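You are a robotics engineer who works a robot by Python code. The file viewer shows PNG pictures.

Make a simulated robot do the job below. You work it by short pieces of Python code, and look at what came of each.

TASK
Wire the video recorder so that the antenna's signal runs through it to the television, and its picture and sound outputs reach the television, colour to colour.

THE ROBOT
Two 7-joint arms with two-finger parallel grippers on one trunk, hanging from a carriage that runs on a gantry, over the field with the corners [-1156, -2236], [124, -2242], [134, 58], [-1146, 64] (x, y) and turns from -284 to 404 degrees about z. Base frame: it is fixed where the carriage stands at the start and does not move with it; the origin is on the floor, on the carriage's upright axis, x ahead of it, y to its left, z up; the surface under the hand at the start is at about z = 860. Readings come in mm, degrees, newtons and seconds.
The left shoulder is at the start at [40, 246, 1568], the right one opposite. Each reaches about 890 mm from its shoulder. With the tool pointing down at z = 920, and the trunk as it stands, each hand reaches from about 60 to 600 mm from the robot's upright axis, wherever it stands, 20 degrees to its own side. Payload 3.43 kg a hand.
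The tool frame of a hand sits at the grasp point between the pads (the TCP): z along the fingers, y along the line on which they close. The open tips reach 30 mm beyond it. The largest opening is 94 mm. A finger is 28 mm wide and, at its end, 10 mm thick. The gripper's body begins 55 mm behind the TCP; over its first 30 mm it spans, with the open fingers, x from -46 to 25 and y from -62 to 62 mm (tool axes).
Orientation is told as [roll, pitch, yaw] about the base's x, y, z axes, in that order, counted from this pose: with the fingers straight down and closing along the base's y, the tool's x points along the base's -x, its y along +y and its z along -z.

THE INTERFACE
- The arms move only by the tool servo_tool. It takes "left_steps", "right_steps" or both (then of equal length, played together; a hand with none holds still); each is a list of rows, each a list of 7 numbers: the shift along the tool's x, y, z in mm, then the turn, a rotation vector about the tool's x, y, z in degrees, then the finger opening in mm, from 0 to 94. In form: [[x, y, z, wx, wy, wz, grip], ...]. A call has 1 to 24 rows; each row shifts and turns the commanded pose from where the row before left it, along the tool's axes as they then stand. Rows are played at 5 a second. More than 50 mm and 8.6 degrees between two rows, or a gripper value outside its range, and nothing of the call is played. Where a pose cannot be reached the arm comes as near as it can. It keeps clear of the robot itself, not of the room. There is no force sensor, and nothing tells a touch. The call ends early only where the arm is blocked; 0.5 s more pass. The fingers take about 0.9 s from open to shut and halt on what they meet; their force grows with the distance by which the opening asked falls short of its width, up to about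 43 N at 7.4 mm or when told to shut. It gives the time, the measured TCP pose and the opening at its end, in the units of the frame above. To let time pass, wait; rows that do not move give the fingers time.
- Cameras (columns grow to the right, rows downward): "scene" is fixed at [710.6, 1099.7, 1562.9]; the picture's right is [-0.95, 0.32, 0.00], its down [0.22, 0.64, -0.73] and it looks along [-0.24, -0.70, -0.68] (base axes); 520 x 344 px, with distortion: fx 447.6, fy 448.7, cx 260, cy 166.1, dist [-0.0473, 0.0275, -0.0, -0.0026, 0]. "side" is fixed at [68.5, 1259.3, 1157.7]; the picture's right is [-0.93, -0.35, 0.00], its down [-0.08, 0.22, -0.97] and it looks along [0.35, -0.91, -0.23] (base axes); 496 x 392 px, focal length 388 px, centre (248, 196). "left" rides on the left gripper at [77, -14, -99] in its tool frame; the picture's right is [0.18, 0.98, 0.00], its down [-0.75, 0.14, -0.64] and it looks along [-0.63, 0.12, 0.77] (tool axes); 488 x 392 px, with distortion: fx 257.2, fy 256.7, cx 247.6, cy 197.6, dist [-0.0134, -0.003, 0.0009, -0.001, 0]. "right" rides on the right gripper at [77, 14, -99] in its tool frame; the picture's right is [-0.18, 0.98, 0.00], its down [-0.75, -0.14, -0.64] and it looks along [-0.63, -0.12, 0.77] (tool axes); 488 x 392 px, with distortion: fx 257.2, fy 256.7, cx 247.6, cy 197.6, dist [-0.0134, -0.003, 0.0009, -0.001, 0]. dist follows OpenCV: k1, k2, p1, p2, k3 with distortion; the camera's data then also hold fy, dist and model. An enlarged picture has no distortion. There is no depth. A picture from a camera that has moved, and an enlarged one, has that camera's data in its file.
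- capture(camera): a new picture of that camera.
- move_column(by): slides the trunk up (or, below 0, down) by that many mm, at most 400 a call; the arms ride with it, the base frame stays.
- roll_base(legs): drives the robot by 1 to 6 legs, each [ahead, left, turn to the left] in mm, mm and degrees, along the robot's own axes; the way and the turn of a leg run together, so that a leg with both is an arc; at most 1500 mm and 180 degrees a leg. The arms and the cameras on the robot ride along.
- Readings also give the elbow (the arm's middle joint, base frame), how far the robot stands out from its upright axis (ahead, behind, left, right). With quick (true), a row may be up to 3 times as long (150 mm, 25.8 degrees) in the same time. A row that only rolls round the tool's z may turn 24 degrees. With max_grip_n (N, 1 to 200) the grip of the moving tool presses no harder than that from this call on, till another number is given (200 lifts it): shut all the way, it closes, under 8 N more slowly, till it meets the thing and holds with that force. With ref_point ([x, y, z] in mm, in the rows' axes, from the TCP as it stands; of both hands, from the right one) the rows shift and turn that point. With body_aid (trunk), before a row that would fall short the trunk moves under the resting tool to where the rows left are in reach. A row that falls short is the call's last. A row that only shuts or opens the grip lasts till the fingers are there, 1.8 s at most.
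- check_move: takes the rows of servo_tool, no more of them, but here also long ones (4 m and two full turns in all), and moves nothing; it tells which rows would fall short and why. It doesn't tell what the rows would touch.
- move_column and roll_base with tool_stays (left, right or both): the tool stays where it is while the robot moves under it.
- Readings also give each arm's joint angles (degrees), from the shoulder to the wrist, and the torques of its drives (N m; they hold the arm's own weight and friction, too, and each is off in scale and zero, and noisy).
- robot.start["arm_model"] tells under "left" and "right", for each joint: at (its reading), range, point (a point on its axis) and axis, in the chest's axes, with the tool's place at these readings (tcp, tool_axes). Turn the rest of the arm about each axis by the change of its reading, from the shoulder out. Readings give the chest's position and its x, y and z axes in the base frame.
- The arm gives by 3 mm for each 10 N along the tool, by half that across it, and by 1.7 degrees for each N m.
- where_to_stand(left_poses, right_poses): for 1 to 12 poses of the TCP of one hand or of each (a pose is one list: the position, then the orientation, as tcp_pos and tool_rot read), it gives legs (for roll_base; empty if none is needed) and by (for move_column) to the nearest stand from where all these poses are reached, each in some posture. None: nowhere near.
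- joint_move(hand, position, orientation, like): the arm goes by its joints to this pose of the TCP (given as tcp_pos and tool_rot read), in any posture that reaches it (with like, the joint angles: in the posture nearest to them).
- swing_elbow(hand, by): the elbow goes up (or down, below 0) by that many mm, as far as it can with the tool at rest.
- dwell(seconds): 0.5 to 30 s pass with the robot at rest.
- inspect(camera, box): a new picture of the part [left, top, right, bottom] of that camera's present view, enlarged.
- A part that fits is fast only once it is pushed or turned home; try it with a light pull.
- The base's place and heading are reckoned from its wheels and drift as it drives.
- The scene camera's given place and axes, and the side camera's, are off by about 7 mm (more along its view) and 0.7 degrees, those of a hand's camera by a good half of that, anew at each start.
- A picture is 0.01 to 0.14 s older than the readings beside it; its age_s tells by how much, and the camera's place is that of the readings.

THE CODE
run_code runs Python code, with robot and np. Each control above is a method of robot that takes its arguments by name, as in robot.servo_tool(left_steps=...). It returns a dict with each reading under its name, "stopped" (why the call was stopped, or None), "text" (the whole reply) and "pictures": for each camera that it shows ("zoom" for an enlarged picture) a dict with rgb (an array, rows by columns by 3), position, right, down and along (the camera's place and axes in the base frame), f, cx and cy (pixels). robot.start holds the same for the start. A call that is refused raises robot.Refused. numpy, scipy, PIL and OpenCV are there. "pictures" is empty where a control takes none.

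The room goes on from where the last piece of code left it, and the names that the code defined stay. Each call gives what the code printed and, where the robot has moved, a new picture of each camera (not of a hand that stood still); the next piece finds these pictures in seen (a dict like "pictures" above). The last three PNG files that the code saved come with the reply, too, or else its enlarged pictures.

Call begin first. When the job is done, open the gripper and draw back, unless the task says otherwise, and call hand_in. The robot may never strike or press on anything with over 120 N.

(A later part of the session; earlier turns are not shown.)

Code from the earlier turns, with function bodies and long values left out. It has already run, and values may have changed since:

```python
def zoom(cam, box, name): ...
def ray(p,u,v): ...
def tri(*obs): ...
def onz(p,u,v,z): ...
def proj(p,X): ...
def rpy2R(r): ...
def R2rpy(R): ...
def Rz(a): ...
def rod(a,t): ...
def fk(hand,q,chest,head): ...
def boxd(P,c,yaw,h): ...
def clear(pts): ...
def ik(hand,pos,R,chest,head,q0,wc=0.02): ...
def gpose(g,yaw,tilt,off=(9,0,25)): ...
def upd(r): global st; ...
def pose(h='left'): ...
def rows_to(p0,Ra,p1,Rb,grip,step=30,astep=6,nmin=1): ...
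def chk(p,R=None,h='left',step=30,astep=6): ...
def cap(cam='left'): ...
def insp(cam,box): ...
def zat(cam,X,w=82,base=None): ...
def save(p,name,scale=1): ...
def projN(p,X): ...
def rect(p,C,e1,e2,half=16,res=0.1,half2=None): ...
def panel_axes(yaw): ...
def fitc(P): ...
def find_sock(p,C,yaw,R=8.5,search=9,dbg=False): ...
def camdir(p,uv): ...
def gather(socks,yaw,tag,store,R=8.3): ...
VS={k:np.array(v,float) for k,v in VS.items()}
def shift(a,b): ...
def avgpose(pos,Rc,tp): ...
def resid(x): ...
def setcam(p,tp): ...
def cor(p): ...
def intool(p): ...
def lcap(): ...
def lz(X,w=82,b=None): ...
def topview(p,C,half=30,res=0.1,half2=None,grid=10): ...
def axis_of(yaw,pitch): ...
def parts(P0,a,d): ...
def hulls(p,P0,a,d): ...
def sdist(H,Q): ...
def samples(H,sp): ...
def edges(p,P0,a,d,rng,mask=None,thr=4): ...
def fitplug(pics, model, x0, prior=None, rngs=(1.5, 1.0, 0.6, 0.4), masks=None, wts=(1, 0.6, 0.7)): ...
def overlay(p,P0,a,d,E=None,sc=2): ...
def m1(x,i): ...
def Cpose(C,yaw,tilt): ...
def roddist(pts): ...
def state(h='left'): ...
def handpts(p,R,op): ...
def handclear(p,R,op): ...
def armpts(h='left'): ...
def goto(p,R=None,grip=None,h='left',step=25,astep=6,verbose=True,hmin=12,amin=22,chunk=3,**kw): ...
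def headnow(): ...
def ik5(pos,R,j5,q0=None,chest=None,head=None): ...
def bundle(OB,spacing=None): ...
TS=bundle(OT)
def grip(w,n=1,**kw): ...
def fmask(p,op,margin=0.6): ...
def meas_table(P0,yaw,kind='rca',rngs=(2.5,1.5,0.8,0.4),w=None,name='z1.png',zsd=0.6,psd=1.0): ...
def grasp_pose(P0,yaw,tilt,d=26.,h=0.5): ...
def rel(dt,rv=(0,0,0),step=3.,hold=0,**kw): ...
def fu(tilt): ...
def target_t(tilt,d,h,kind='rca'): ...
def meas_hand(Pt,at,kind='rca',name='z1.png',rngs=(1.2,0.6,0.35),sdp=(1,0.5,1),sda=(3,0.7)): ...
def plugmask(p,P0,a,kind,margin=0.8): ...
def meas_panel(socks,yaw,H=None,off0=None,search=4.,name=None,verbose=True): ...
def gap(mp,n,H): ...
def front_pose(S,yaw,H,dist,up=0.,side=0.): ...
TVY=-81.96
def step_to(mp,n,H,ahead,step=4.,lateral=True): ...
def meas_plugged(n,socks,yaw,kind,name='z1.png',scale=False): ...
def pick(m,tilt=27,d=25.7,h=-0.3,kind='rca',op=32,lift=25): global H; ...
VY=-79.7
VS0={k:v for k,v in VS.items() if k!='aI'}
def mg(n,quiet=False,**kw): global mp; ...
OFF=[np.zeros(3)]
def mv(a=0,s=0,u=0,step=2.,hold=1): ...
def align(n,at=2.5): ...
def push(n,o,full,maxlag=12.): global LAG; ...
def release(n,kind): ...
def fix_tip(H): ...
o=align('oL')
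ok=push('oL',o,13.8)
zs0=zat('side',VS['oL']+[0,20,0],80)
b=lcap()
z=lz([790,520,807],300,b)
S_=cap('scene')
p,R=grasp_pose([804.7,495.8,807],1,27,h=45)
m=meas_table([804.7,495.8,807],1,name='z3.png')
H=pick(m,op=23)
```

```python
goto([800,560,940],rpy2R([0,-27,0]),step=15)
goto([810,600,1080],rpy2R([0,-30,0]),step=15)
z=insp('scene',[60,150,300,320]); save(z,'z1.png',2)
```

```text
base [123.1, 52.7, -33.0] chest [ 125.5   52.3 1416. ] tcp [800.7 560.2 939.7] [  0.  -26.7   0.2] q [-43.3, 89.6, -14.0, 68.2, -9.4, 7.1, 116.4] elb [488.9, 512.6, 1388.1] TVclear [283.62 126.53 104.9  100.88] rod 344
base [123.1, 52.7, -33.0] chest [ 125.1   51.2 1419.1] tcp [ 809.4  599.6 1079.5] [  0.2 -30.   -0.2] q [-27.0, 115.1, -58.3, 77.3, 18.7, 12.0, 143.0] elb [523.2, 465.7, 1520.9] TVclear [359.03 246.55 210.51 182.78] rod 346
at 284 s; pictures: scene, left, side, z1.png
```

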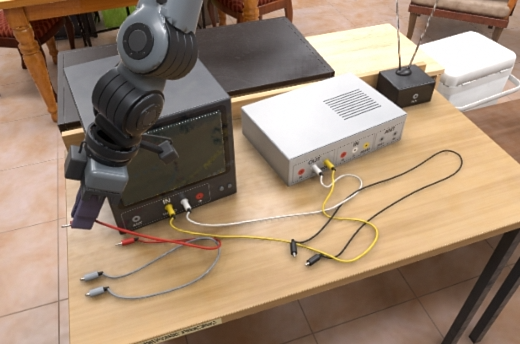

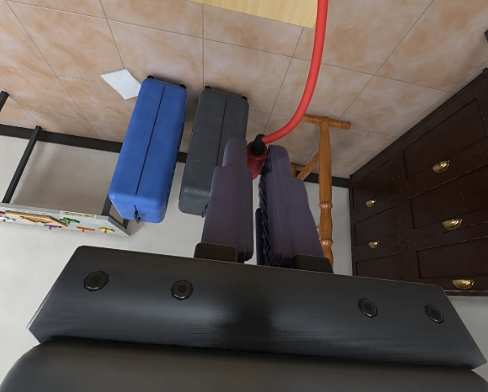

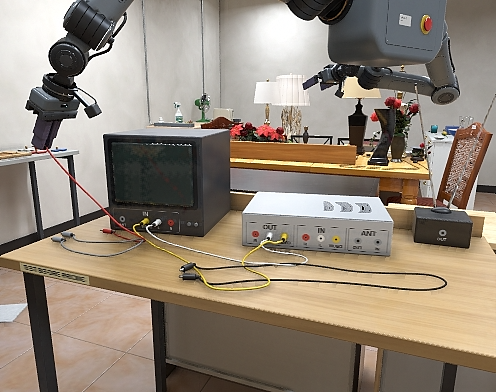

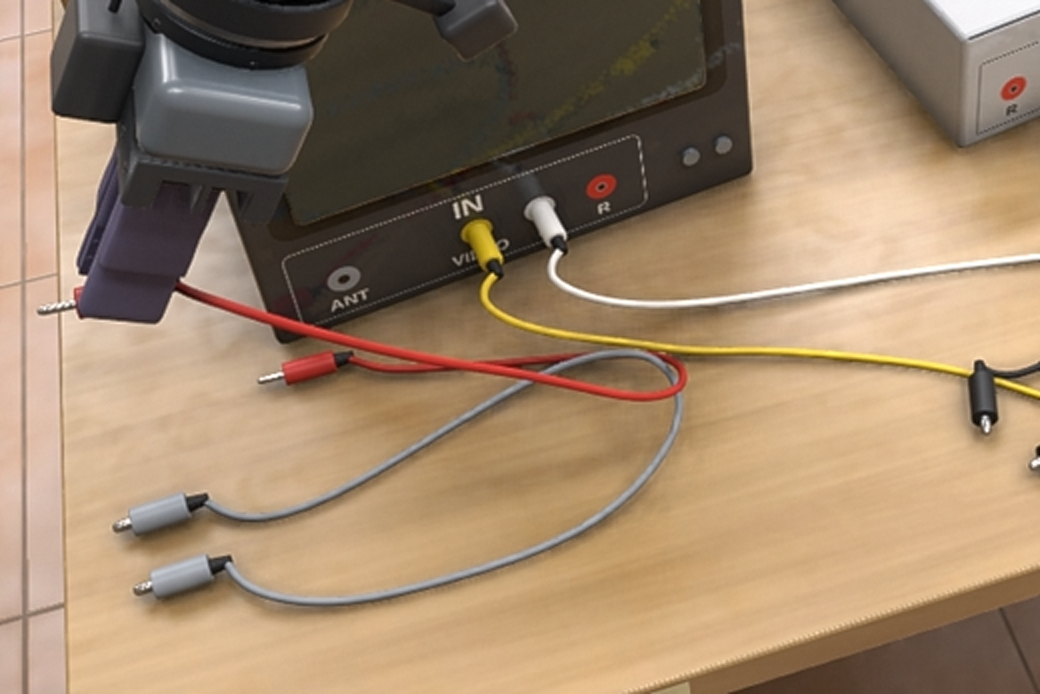

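```python
goto([730,640,1190],rpy2R([0,-33,-15]),step=12)
z=insp('scene',[60,150,300,320]); save(z,'z1.png',2)
z=insp('side',[40,150,220,280]); save(z,'z2.png',2)
```

```text
base [123.0, 52.7, -33.0] chest [ 124.1   51.6 1416.4] tcp [ 730.4  641.4 1188.8] [ -0.2 -33.1 -14.9] q [-13.0, 125.1, -89.5, 82.3, 47.5, 20.7, 136.1] elb [484.0, 463.3, 1583.2] TVclear [371.89 375.79 341.42 306.31] rod 343
at 289 s; pictures: scene, left, side, z1.png, z2.png
```

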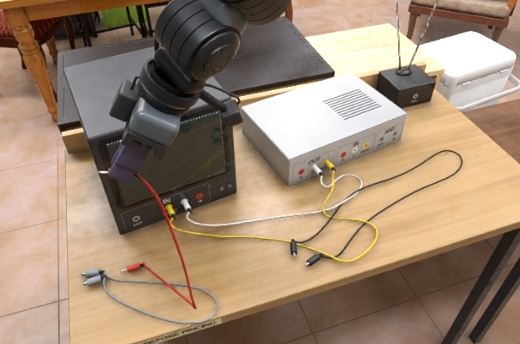

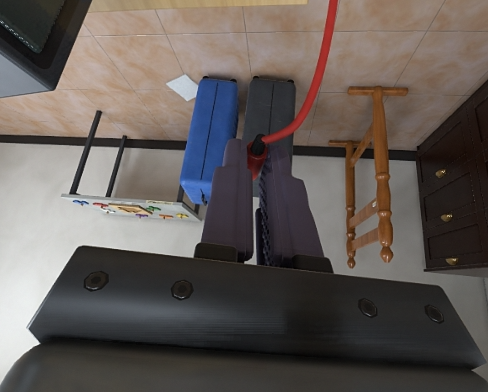

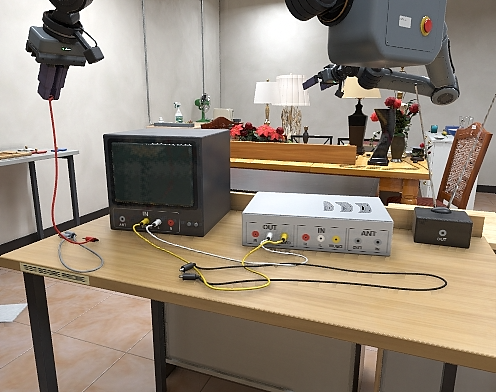

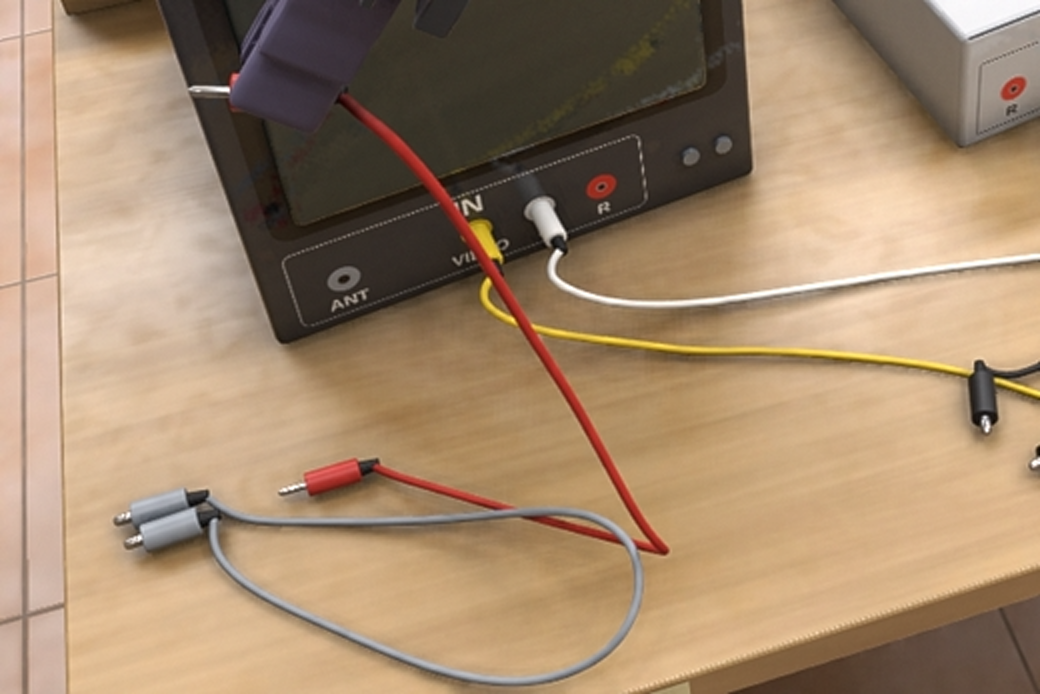

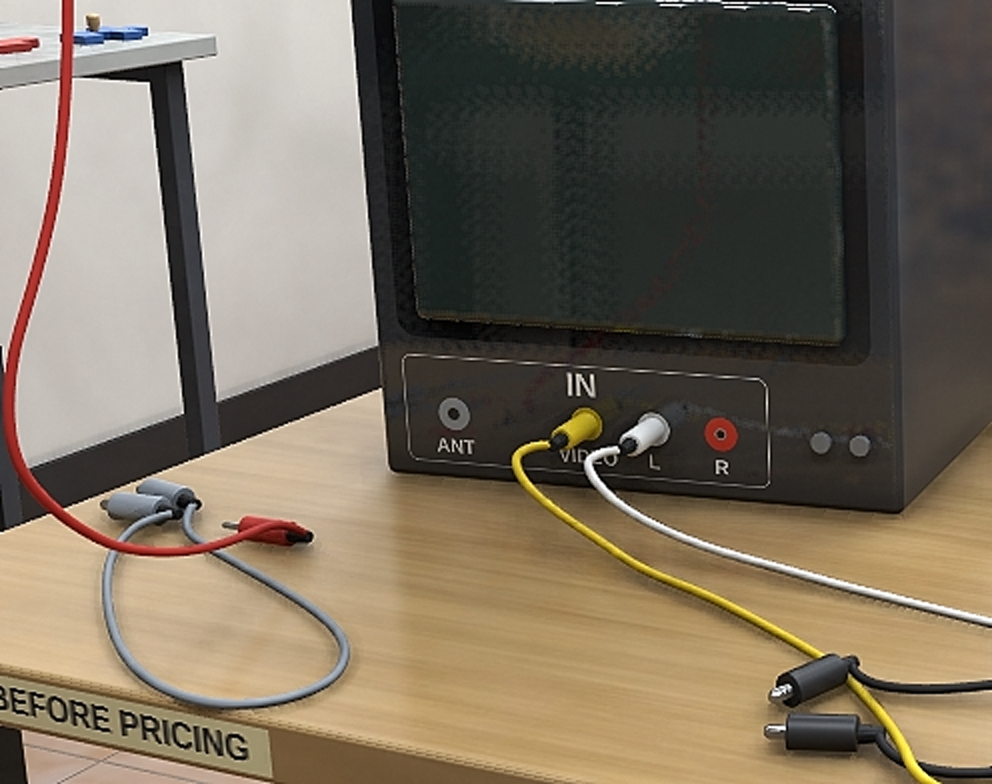

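```python
upd(robot.dwell(seconds=2))
za=insp('scene',[70,230,250,344]); save(za,'z1.png',2)
zb=insp('side',[30,205,130,285]); save(zb,'z2.png',2)
```

```text
at 294 s; pictures: scene, side, z1.png, z2.png
```

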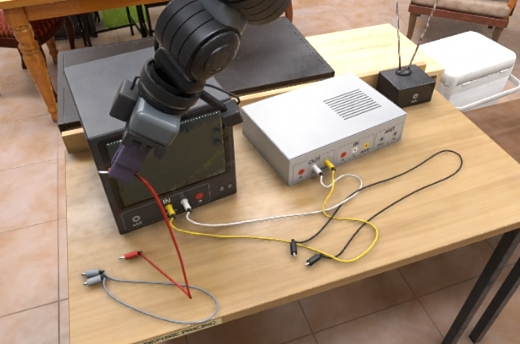

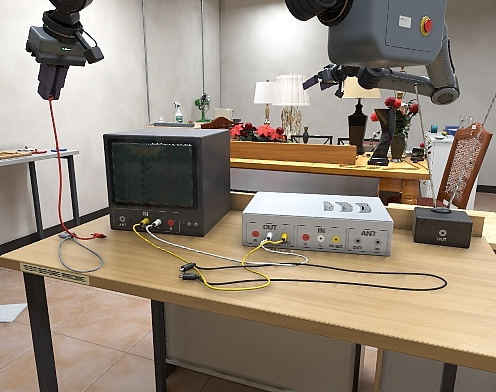

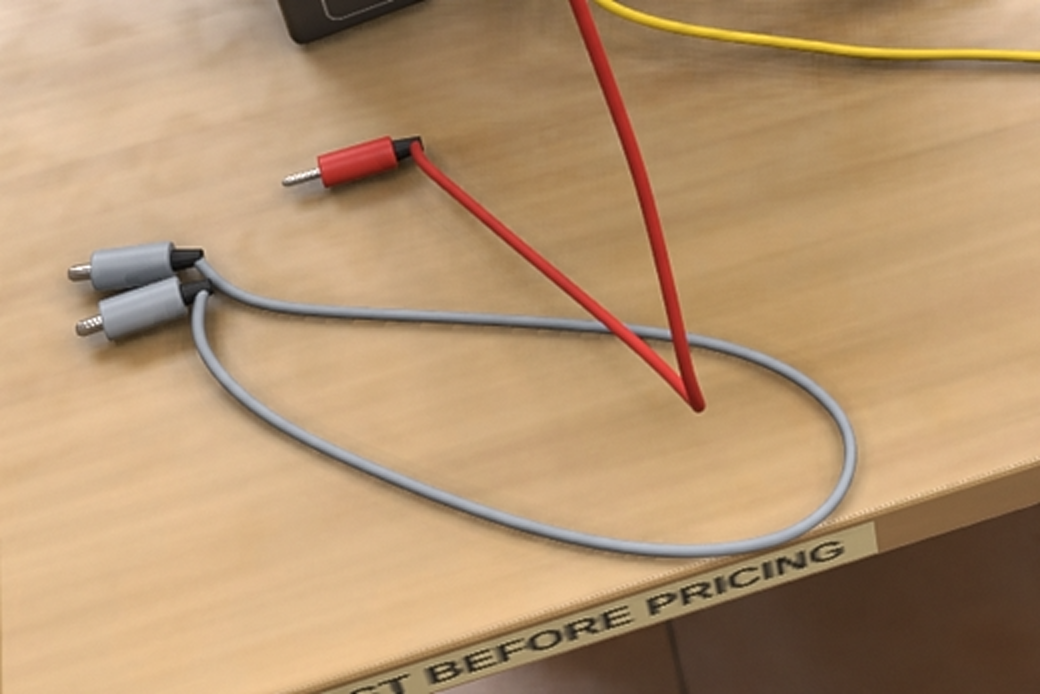

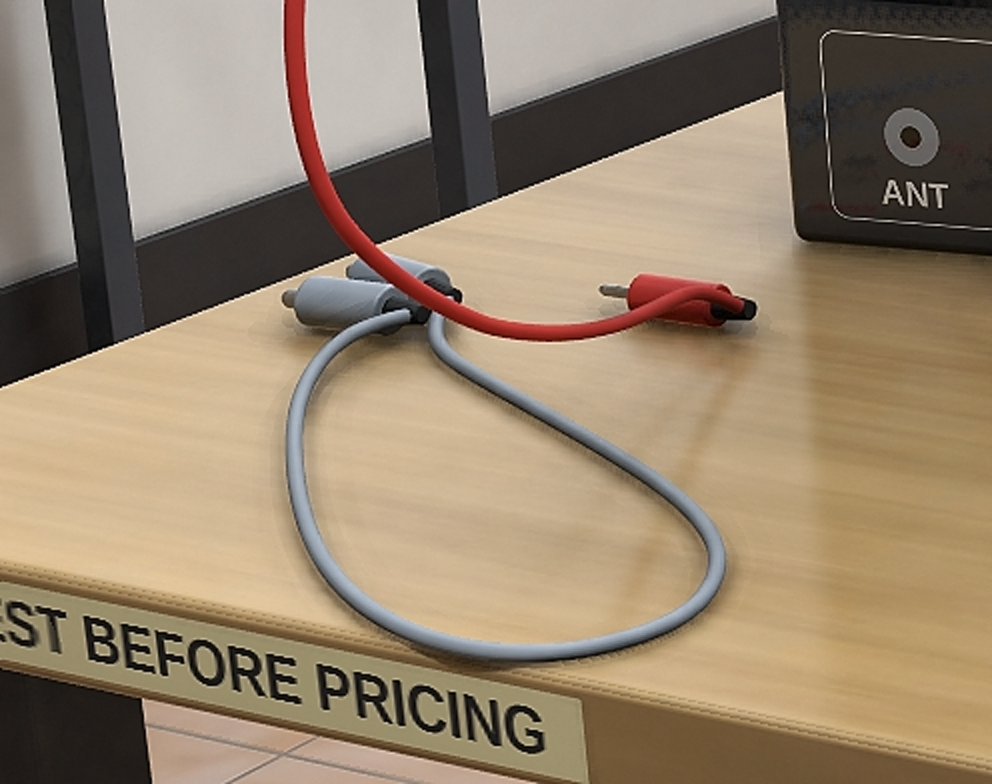

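```python
goto([600,620,1170],rpy2R([0,-30,-25]),step=12)
r=upd(robot.move_column(by=110,tool_stays='left')); state()
r=upd(robot.roll_base(legs=[[0,0,20]],tool_stays='left')); state()
goto([430,640,1100],rpy2R([0,-28,-45]),step=12)
upd(robot.dwell(seconds=1))
z=insp('scene',[60,170,330,344]); save(z,'z1.png',2)
```

```text
base [123.1, 52.7, -33.0] chest [ 124.8   51.9 1417.7] tcp [ 599.8  619.  1171.9] [ -0.4 -29.8 -24.6] q [-14.4, 127.5, -104.7, 98.4, 60.7, 18.7, 116.7] elb [481.7, 456.5, 1594.8] TVclear [372.52 380.89 339.14 301.41] rod 344
base [123.0, 52.7, -33.0] chest [ 125.3   51.8 1526.1] tcp [ 600.1  619.  1171.3] [  0.1 -29.9 -24.7] q [-14.5, 113.3, -99.3, 92.0, 54.2, 11.4, 111.8] elb [484.9, 497.2, 1629.0] TVclear [462.59 385.48 337.58 300.14] rod 423
base [124.4, 55.4, -13.1] chest [ 125.4   51.9 1526.4] tcp [ 601.8  618.2 1171.7] [  0.1 -30.1 -24.9] q [-24.3, 119.0, -52.0, 95.8, 21.2, 16.4, 102.5] elb [367.9, 565.1, 1649.9] TVclear [498.6  379.61 336.87 299.45] rod 392
base [124.4, 55.4, -13.1] chest [ 125.6   51.6 1526.3] tcp [ 429.6  640.4 1100.4] [  0.2 -28.1 -45. ] q [-27.9, 109.5, -72.3, 93.7, 39.5, 22.6, 75.8] elb [340.2, 593.2, 1595.9] TVclear [491.03 407.85 362.92 324.95] rod 392
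at 309 s; pictures: scene, right, left, side, z1.png
```

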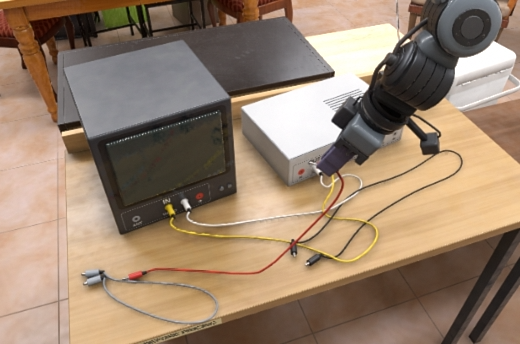

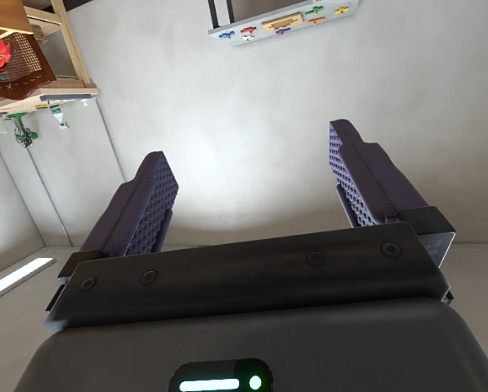

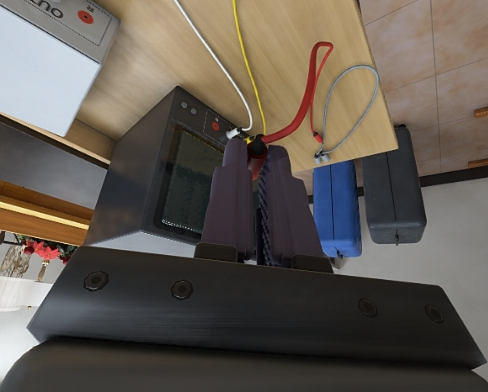

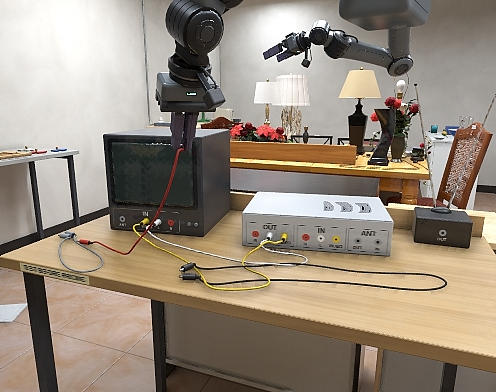

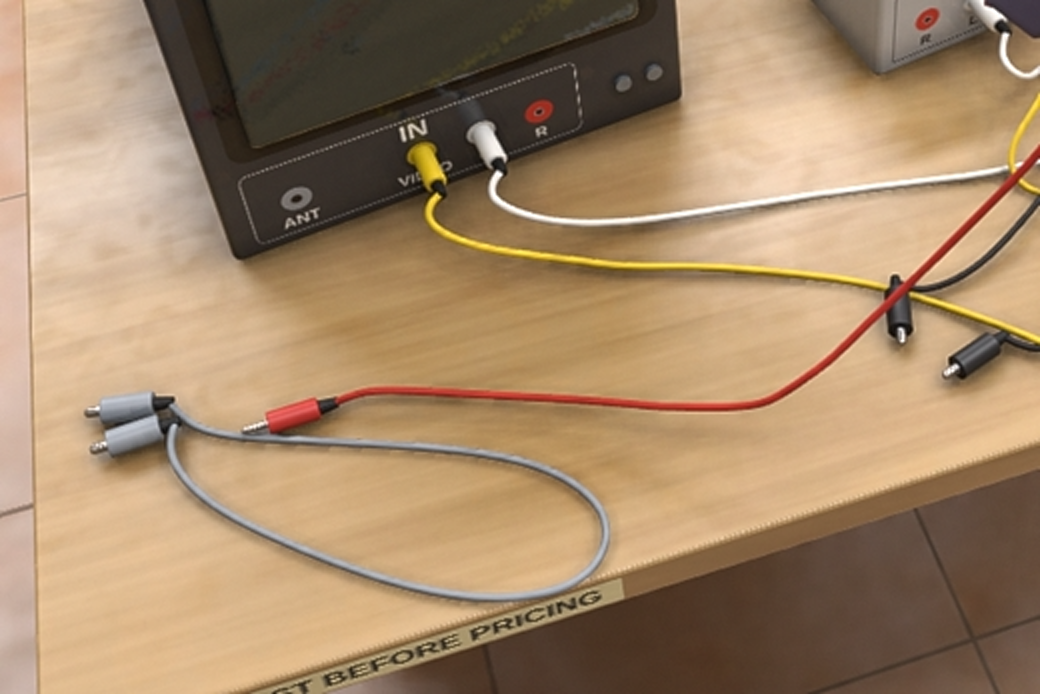

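```python
goto([330,560,1060],rpy2R([0,-27,-65]),step=12)
goto([240,510,1040],rpy2R([0,-27,-75]),step=10)
upd(robot.dwell(seconds=1))
z=insp('scene',[60,170,330,344]); save(z,'z1.png',2)
```

```text
base [124.4, 55.4, -13.1] chest [ 124.4   52.  1525.9] tcp [ 329.5  560.1 1059.8] [ -0.2 -27.1 -65. ] q [-36.5, 106.4, -70.6, 104.9, 37.0, 18.4, 46.3] elb [342.9, 597.7, 1573.6] TVclear [484.01 385.46 336.01 301.16] rod 391
base [124.4, 55.4, -13.1] chest [ 124.5   52.  1525.9] tcp [ 240.  511. 1040.] [ -0.2 -26.9 -74.8] q [-40.6, 100.5, -73.3, 110.9, 36.4, 13.1, 26.8] elb [323.8, 607.4, 1544.6] TVclear [476.84 397.56 353.86 327.04] rod 391
at 317 s; pictures: scene, left, side, z1.png
```

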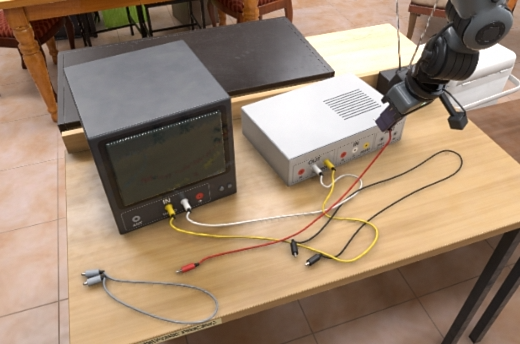

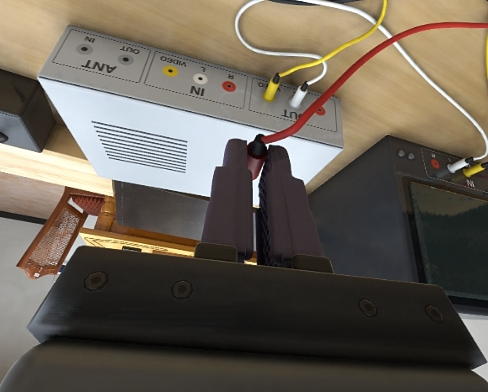

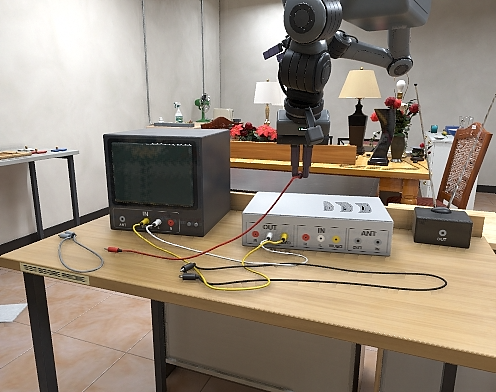

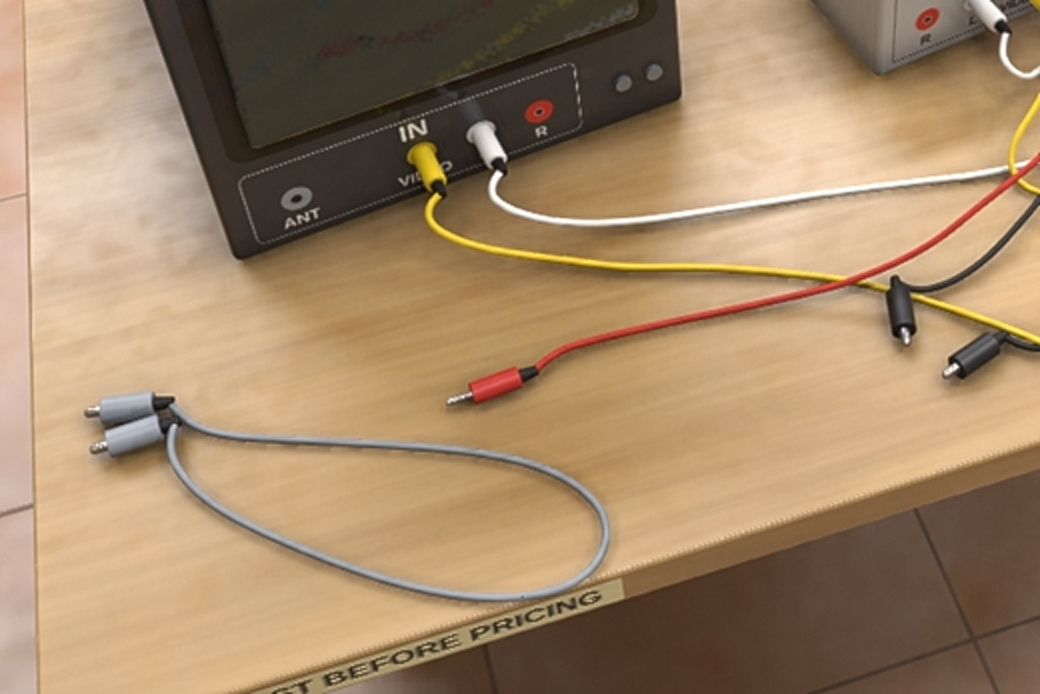

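```python
goto([340,470,990],rpy2R([0,-27,-80]),step=12)
goto(*front_pose(VS['oR'],VY,H,25,up=30),step=12)
H2=meas_hand(H['Pt'],H['at'],name='z2.png')
goto(*front_pose(VS['oR'],VY,H,14,up=0),step=8)
CUR=(VS0,VY); OFF[0]=np.zeros(3); mg('oR',name='z1.png',search=5)
H2=meas_hand(H['Pt'],H['at'],name='z2.png')
z=insp('scene',[150,150,420,320]); save(z,'z3.png',2)
```

```text
base [124.4, 55.4, -13.1] chest [ 124.4   52.  1525.9] tcp [342.3 469.5 990.7] [  0.  -26.8 -80.2] q [-31.3, 94.7, -56.1, 107.0, 9.2, 11.2, 25.8] elb [311.0, 609.4, 1515.7] TVclear [468.01 277.86 232.98 207.9 ] rod 391
base [124.4, 55.4, -13.1] chest [ 124.1   52.5 1527.7] tcp [358.1 463.7 892.1] [  0.2 -27.8 -80. ] q [-24.4, 73.5, -49.5, 86.6, -7.4, 15.1, 15.6] elb [262.9, 598.1, 1412.1] TVclear [422.55 223.29 203.11 189.2 ] rod 392
in hand [-11.54  -0.02  36.69  27.36   0.4 ] n 65 med 0.039 sd [0.53 0.19 0.66 0.64 0.36] tip [-23.79   0.08  43.04] open 10.5
base [124.4, 55.4, -13.1] chest [ 124.1   52.5 1527.7] tcp [361.2 457.6 865.8] [ -0.3 -27.4 -79.2] q [-20.8, 68.2, -50.2, 81.2, -10.9, 14.9, 13.3] elb [257.6, 588.7, 1380.6] TVclear [403.19 208.9  195.52 182.33] rod 391
  gap [16.37 -1.38 -1.62] ang [-0.16 -0.2 ] off [ 0.49 -0.08  0.3 ] tq2,6 14.23 0.25
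in hand [-11.45  -0.02  36.7   27.53   0.45] n 66 med 0.034 sd [0.52 0.19 0.66 0.57 0.34] tip [-23.69   0.09  43.08] open 10.5
at 324 s; pictures: scene, left, side, z1.png, z2.png, z3.png
```

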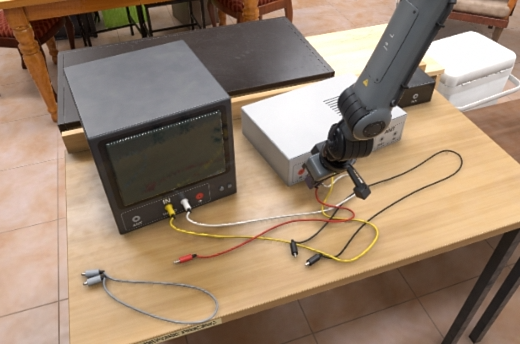

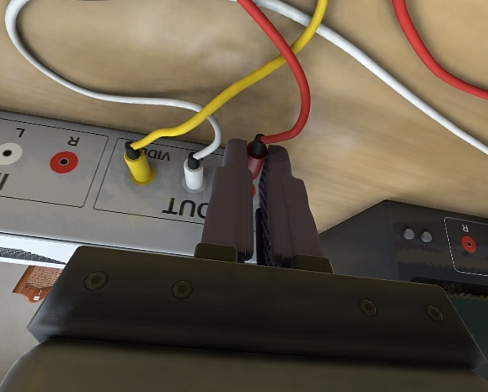

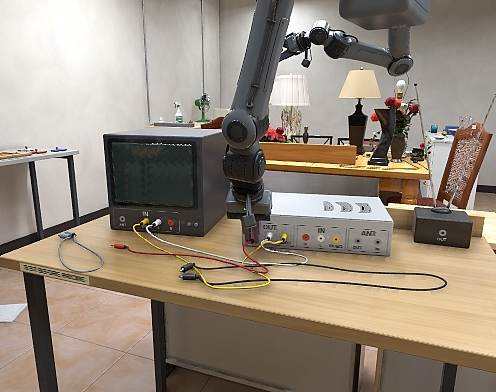

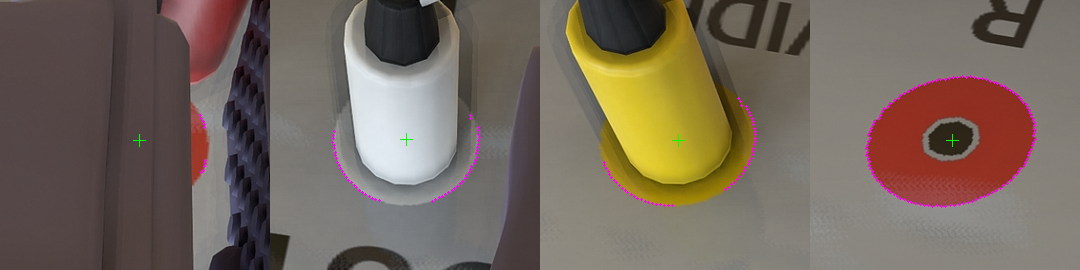

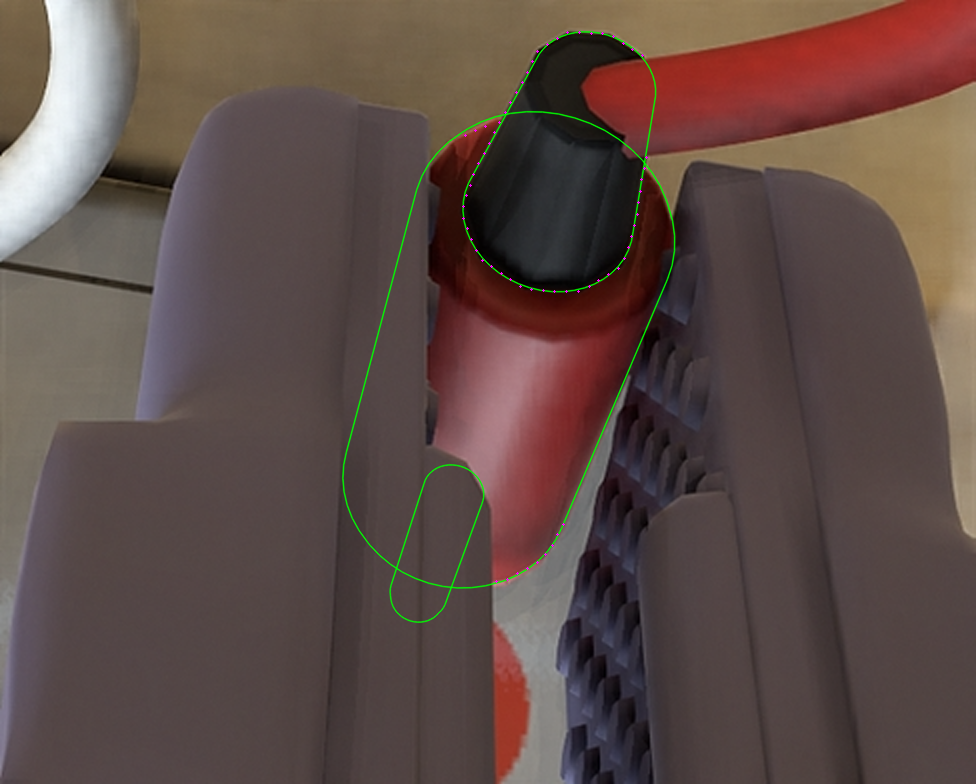

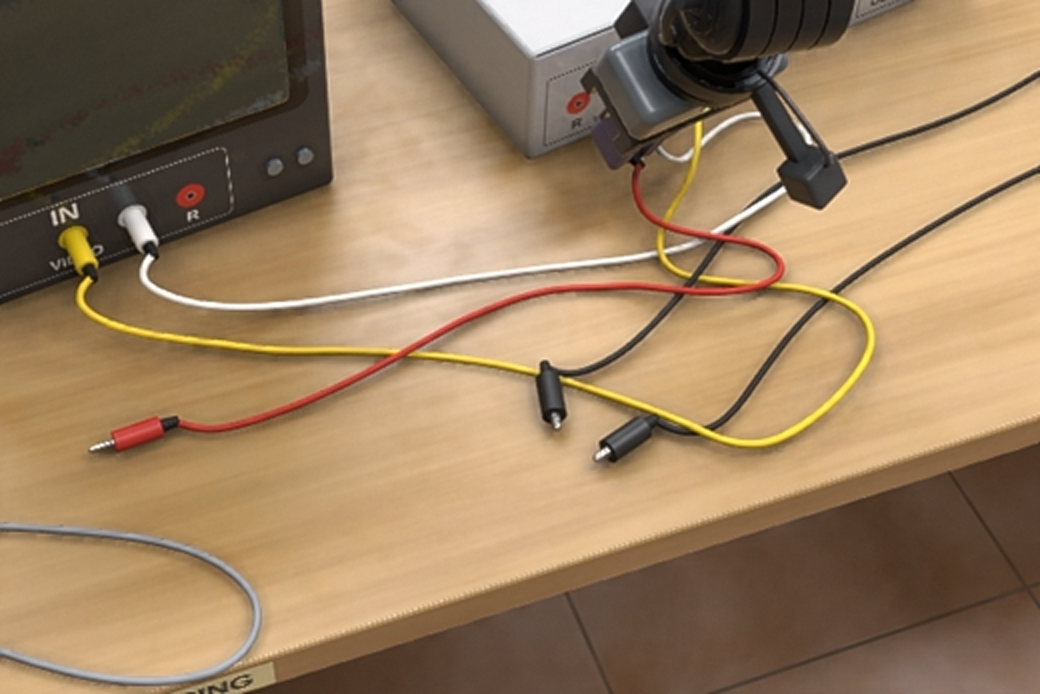

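```python
H['tip'][1]=0.12
o=align('oR'); ok=push('oR',o,13.8)
H2=meas_hand(H['Pt'],H['at'],name=None)
if ok:
    release('oR','rca'); meas_plugged('oR',VS0,VY,'rca')
zs0=zat('side',VS['oL']+[0,20,0],80); save(zs0,'z3.png',2)
```

```text
gap [16.27 -1.25 -1.58] ang [-0.11 -0.2 ] off [ 0.47 -0.03  0.32] tq2,6 14.23 0.25
  gap [7.37 0.75 0.95] ang [-0.15 -0.17] off [ 0.16 -0.75 -0.24] tq2,6 14.82 0.27
  gap [ 2.64  0.41 -0.07] ang [-0.24 -0.21] off [ 0.91 -0.22 -0.49] tq2,6 14.37 0.54
  gap [ 2.83  0.52 -0.02] ang [-0.25 -0.2 ] off [ 0.88 -0.27 -0.43] tq2,6 14.29 0.43
  gap [1.97 0.11 0.08] ang [-0.2  -0.21] off [-0.19 -1.38 -0.37] tq2,6 14.18 0.37
cmd 1.0  gap [ 1.93 -0.05  0.07] ang [-0.23 -0.2 ] off [-0.15 -1.39 -0.35] tq2,6 14.2 0.41
cmd -0.0  gap [ 0.77 -0.6   0.11] ang [-0.21 -0.2 ] off [-0.43 -0.47  0.23] tq2,6 14.08 0.34
cmd -1.0  gap [-0.51 -0.22  0.11] ang [-0.25 -0.2 ] off [ 0.6  -0.94  0.04] tq2,6 14.58 0.43
cmd -2.0  gap [-1.   -0.05  0.02] ang [-0.27 -0.29] off [ 0.78 -1.05 -0.5 ] tq2,6 14.27 0.46
cmd -3.0  gap [-2.04 -0.3  -0.27] ang [-0.2  -0.22] off [ 0.48 -1.13 -0.01] tq2,6 14.41 0.46
cmd -4.5  gap [-2.49 -0.31 -0.29] ang [-0.19 -0.3 ] off [ 0.66 -1.24 -0.6 ] tq2,6 13.56 0.65
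cmd -6.0  gap [-3.34 -0.31 -0.22] ang [-0.19 -0.4 ] off [ 0.11 -1.28  0.27] tq2,6 13.0 0.93
cmd -7.5  gap [-4.22 -0.29 -0.29] ang [-0.17 -0.54] off [-0.25 -0.56  0.19] tq2,6 12.3 1.11
cmd -9.0  gap [-6.59 -0.28 -0.24] ang [-0.16 -0.31] off [ 0.02 -0.84  0.1 ] tq2,6 12.54 0.7
cmd -10.5  gap [-6.77 -0.28 -0.27] ang [-0.15 -0.44] off [ 0.44 -0.67  0.04] tq2,6 13.3 0.99
cmd -12.0  gap [-7.44 -0.28 -0.25] ang [-0.16 -0.46] off [-0.16 -0.48  0.28] tq2,6 11.94 0.98
cmd -13.5  gap [-7.8  -0.26 -0.27] ang [-0.14 -0.78] off [-0.4  -0.82  0.67] tq2,6 11.74 1.46
cmd -15.0  gap [-8.26 -0.29 -0.22] ang [-0.12 -0.75] off [-1.04 -1.39  0.08] tq2,6 10.42 1.37
cmd -16.5  gap [-8.71 -0.28 -0.27] ang [-0.13 -0.91] off [-0.26 -0.56 -0.09] tq2,6 9.87 1.67
cmd -18.0  gap [-9.21 -0.26 -0.24] ang [-0.11 -0.95] off [ 0.28 -0.54  0.4 ] tq2,6 8.79 2.0
cmd -19.5  gap [-12.59  -0.21  -0.18] ang [-0.11 -0.93] off [ 0.38 -0.44 -0.47] tq2,6 9.84 1.69
cmd -21.0  gap [-13.34  -0.19  -0.16] ang [-0.09 -0.89] off [-0.08  0.07 -0.35] tq2,6 9.08 1.61
cmd -22.5  gap [-13.45  -0.22  -0.12] ang [-0.02 -1.04] off [-0.16 -0.38 -0.4 ] tq2,6 9.0 1.89
cmd -24.0  gap [-13.51  -0.24  -0.08] ang [-0.   -1.07] off [ 0.68 -0.3  -0.4 ] tq2,6 8.19 2.19
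HOME
in hand [-11.72   0.01  36.53  26.73   0.46] n 65 med 0.033 sd [0.52 0.2  0.65 0.6  0.37] tip [-24.05   0.12  42.73] open 10.5
  gap [-13.5   -0.22  -0.14] ang [0.   0.06] off [-0.33 -0.97  0.45] tq2,6 14.18 0.04
  gap [-13.48  -0.22  -0.17] ang [-0.04  0.25] off [-0.46 -0.47  0.84] tq2,6 15.29 -0.35
oR body gap to panel, side, up, yaw, pitch [-0.53 -0.    0.08  0.93  1.56] 150 med 0.031 [0.28 0.06 0.14 0.16 0.36]
at 344 s; pictures: scene, left, side, z1.png, z3.png
```

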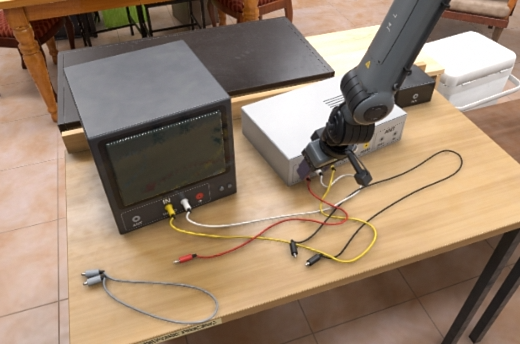

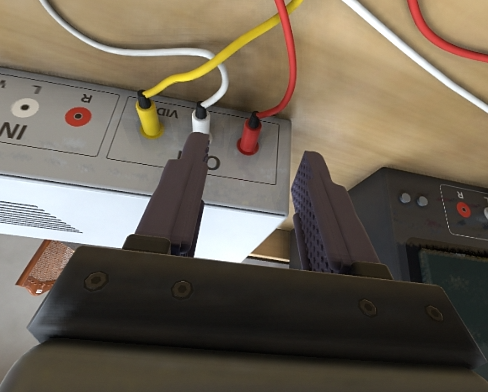

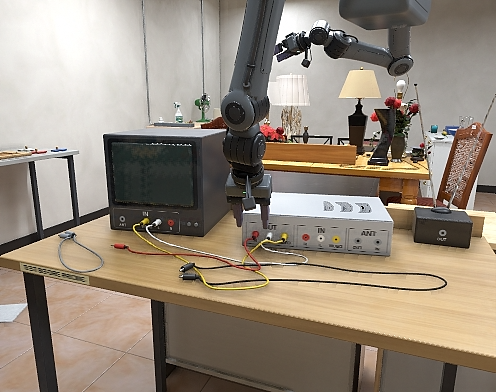

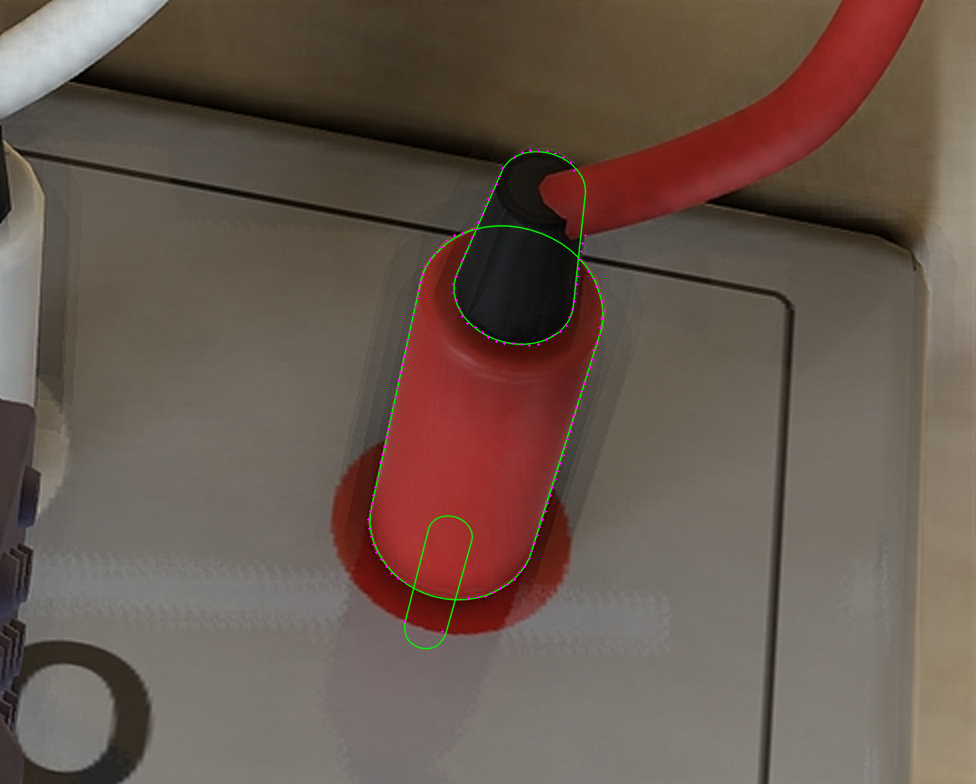

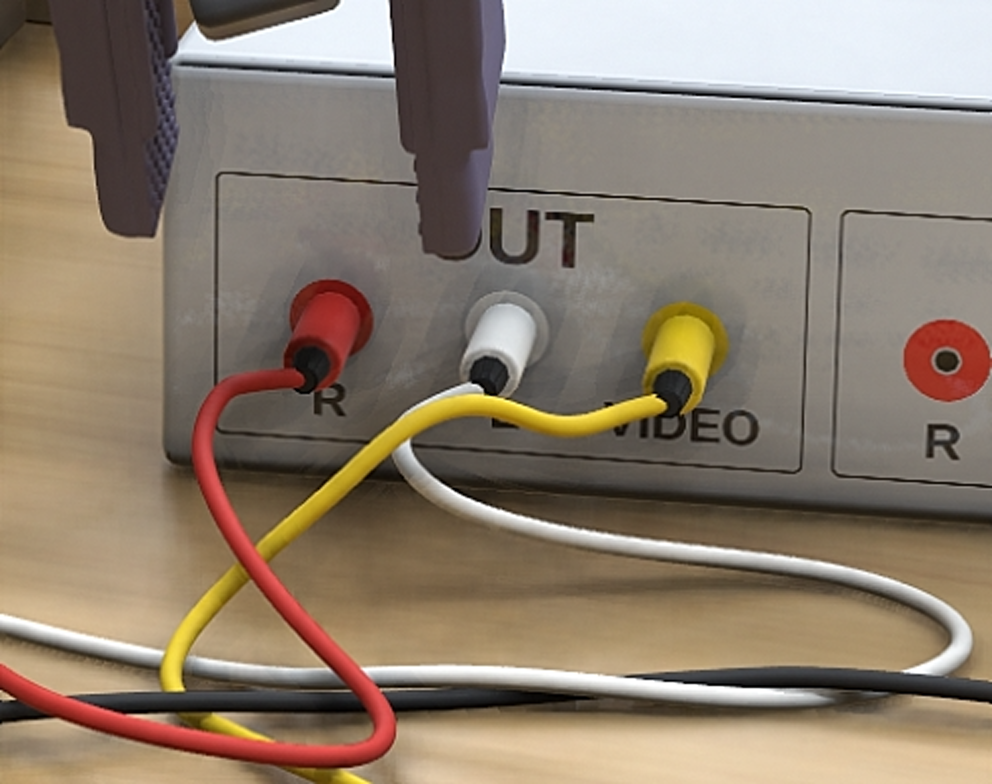

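```python
def scene_xy(p,u,v): return onz(p,u,v,807+9.5)-[0,10,9.5]
tipw=scene_xy(z,88/2,449/2); tailw=scene_xy(z,176/2,421/2); dv=tipw-tailw; yw=np.degrees(np.arctan2(dv[1],dv[0])); print(tipw,tailw,yw)
goto([430,510,940],rpy2R([0,-27,-55]),grip=32)
goto([580,540,920],rpy2R([0,-27,-10]))
r=upd(robot.move_column(by=-70,tool_stays='left')); state()
P=tipw-13.8*axis_of(yw,0)
goto(*grasp_pose(P,yw,27,h=55))
b=lcap(); z=lz(P,150,b); save(topview(z,P-[10,0,0],40,0.1),'z2.png')
```

```text
[705.9  537.12 807.  ] [658.43 534.58 807.  ] 3.0575185020244797
base [124.4, 55.4, -13.1] chest [ 125.6   51.5 1526.6] tcp [429.2 512.4 940.2] [  0.  -26.8 -55.1] q [-31.2, 82.0, -42.6, 90.3, 2.8, 12.2, 44.8] elb [281.1, 612.6, 1457.7] TVclear [444.56 240.31 202.23 179.47] rod 392
base [124.4, 55.4, -13.1] chest [ 125.4   51.5 1526.6] tcp [579.3 539.1 921.1] [ -0.2 -26.8  -9.7] q [-14.5, 66.9, -32.0, 77.5, -13.2, -6.3, 74.2] elb [280.7, 583.1, 1380.7] TVclear [383.22 162.67 127.31 123.59] rod 391
base [124.4, 55.4, -13.1] chest [ 125.1   51.6 1458.6] tcp [579.8 538.6 921. ] [ -0.1 -27.   -9.9] q [-23.5, 81.2, -29.2, 91.2, -9.9, -8.2, 86.3] elb [291.6, 605.4, 1385.8] TVclear [384.01 164.96 127.56 123.71] rod 336
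base [124.4, 55.4, -13.1] chest [ 125.1   51.8 1458.6] tcp [664.  535.7 888.9] [  0.3 -27.2   3.1] q [-1.5, 62.7, -28.4, 74.0, -25.7, -17.3, 82.1] elb [309.9, 566.7, 1289.0] TVclear [298.89 117.29  88.63  92.7 ] rod 336
at 351 s; pictures: scene, right, left, side, z2.png
```

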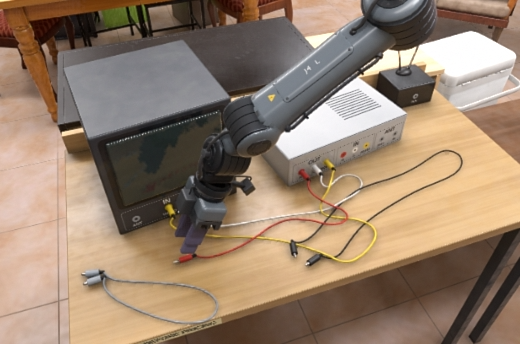

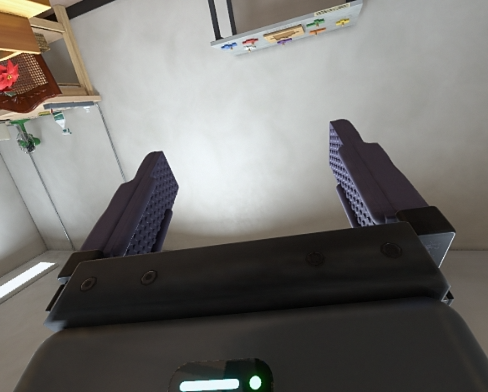

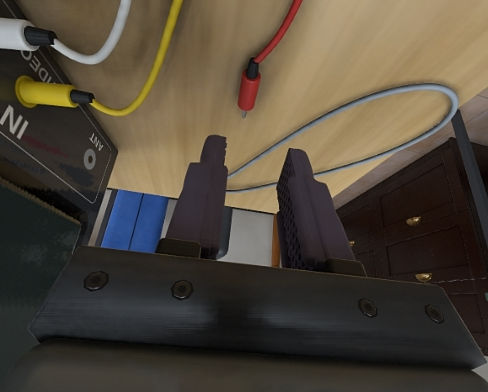

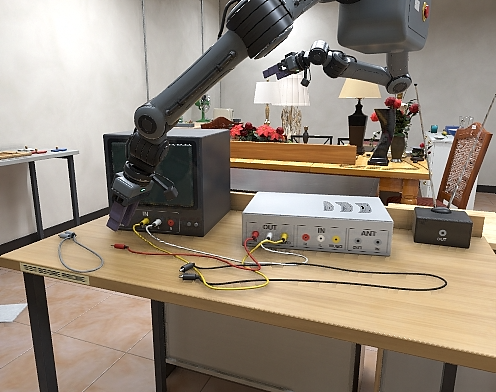

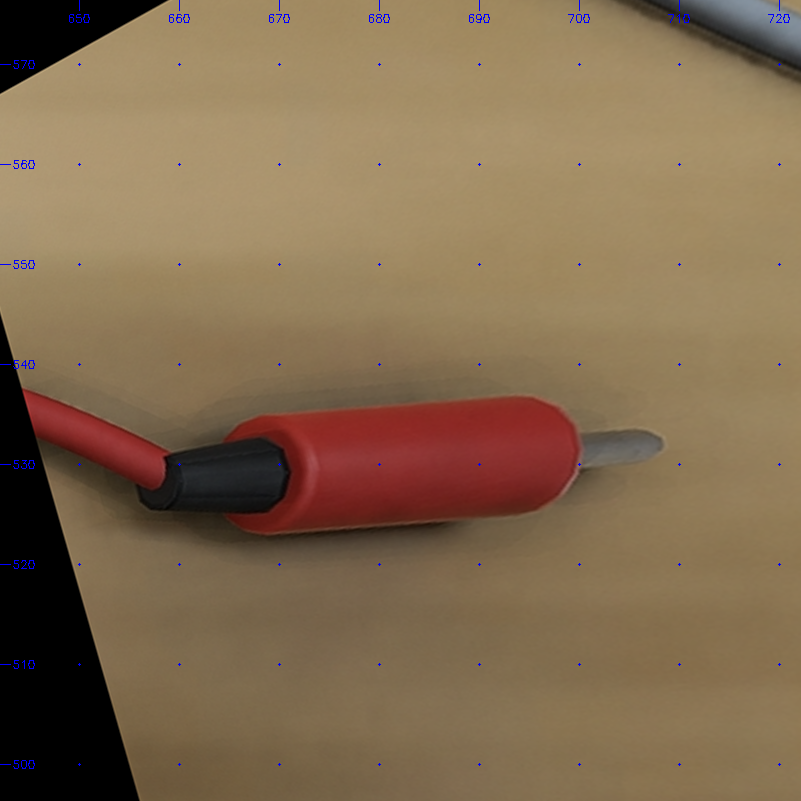

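```python
m=meas_table([694.3,531,807],4.3,name=None)
H=pick(m)
goto([640,520,895],rpy2R([0,-27,-45]),step=15)
goto(*front_pose(TS['tR'],TVY,H,35,up=18),step=15)
goto(*front_pose(TS['tR'],TVY,H,14),step=10)
CUR=(TS,TVY); OFF[0]=np.zeros(3); mg('tR',name='z1.png',search=5)
H2=meas_hand(H['Pt'],H['at'],name='z2.png')
```

```text
plug [693.78 530.81 807.18   4.41   0.11] n 184 med 0.031 sd [0.42 0.08 0.36 0.16 0.44] | tool [11.68 -6.71 85.88] tilt -27.16 yawoff 1.10
base [124.4, 55.3, -13.1] chest [ 125.2   51.7 1458.6] tcp [667.4 528.2 843.7] [ -0.3 -26.9   4.6] q [3.2, 55.3, -31.0, 64.0, -23.5, -15.8, 76.6] elb [321.1, 534.5, 1253.0] TVclear [258.28  98.02  81.    85.13] rod 335
plug [693.45 531.7  807.25   4.4    0.13] n 159 med 0.039 sd [0.48 0.11 0.28 0.18 0.41] | tool [-7.38  1.73 44.35] tilt -26.80 yawoff -0.08
plug [694.32 530.75 806.44   4.45   0.17] n 153 med 0.038 sd [0.49 0.11 0.26 0.19 0.39] | tool [-10.89  -1.74  35.99] tilt -26.73 yawoff -0.06
 residual f,y,u -0.8076866804716683 -1.7423325267647987 -0.3058774625719027
plug [693.56 530.77 806.97   4.4    0.16] n 153 med 0.034 sd [0.49 0.11 0.26 0.18 0.38] | tool [-11.45   0.19  36.4 ] tilt -26.74 yawoff -0.08
in hand [-11.73   0.06  35.77  26.98   0.02] n 56 med 0.057 sd [0.55 0.25 0.68 0.69 0.48] tip [-24.02   0.07  42.04] open 10.3
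 tip used [-24.86   0.18  43.27] corr f,s,u [ 1.3  -0.16 -0.72]
base [124.4, 55.4, -13.1] chest [ 125.1   51.6 1458.5] tcp [640.4 520.  894.6] [  0.  -27.1 -45.1] q [7.5, 67.2, -40.0, 65.9, -34.9, 12.0, 41.2] elb [331.5, 570.8, 1314.0] TVclear [304.42 158.4  139.5  125.26] rod 336
base [124.4, 55.3, -13.1] chest [ 125.2   51.4 1458.6] tcp [607.4 472.6 882. ] [  0.4 -26.9 -81.9] q [22.2, 63.7, -55.3, 59.8, -48.8, 19.7, 6.6] elb [367.8, 547.5, 1307.0] TVclear [270.47 128.11 113.95  95.19] rod 336
base [124.4, 55.4, -13.1] chest [ 125.1   51.7 1458.6] tcp [607.7 452.4 863.9] [ -0.2 -26.4 -82.1] q [23.2, 60.3, -56.4, 57.9, -48.6, 17.9, 6.2] elb [372.1, 533.8, 1288.7] TVclear [250.8  104.06  92.65  74.08] rod 336
  gap [14.54 -2.02  1.46] ang [ 0.31 -0.49] off [-0.45  0.27  0.62] tq2,6 15.82 0.44
in hand [-11.68  -0.03  35.32  26.46   0.08] n 60 med 0.050 sd [0.53 0.23 0.66 0.63 0.44] tip [-24.03  -0.01  41.47] open 10.3
at 364 s; pictures: scene, left, side, z1.png, z2.png
```

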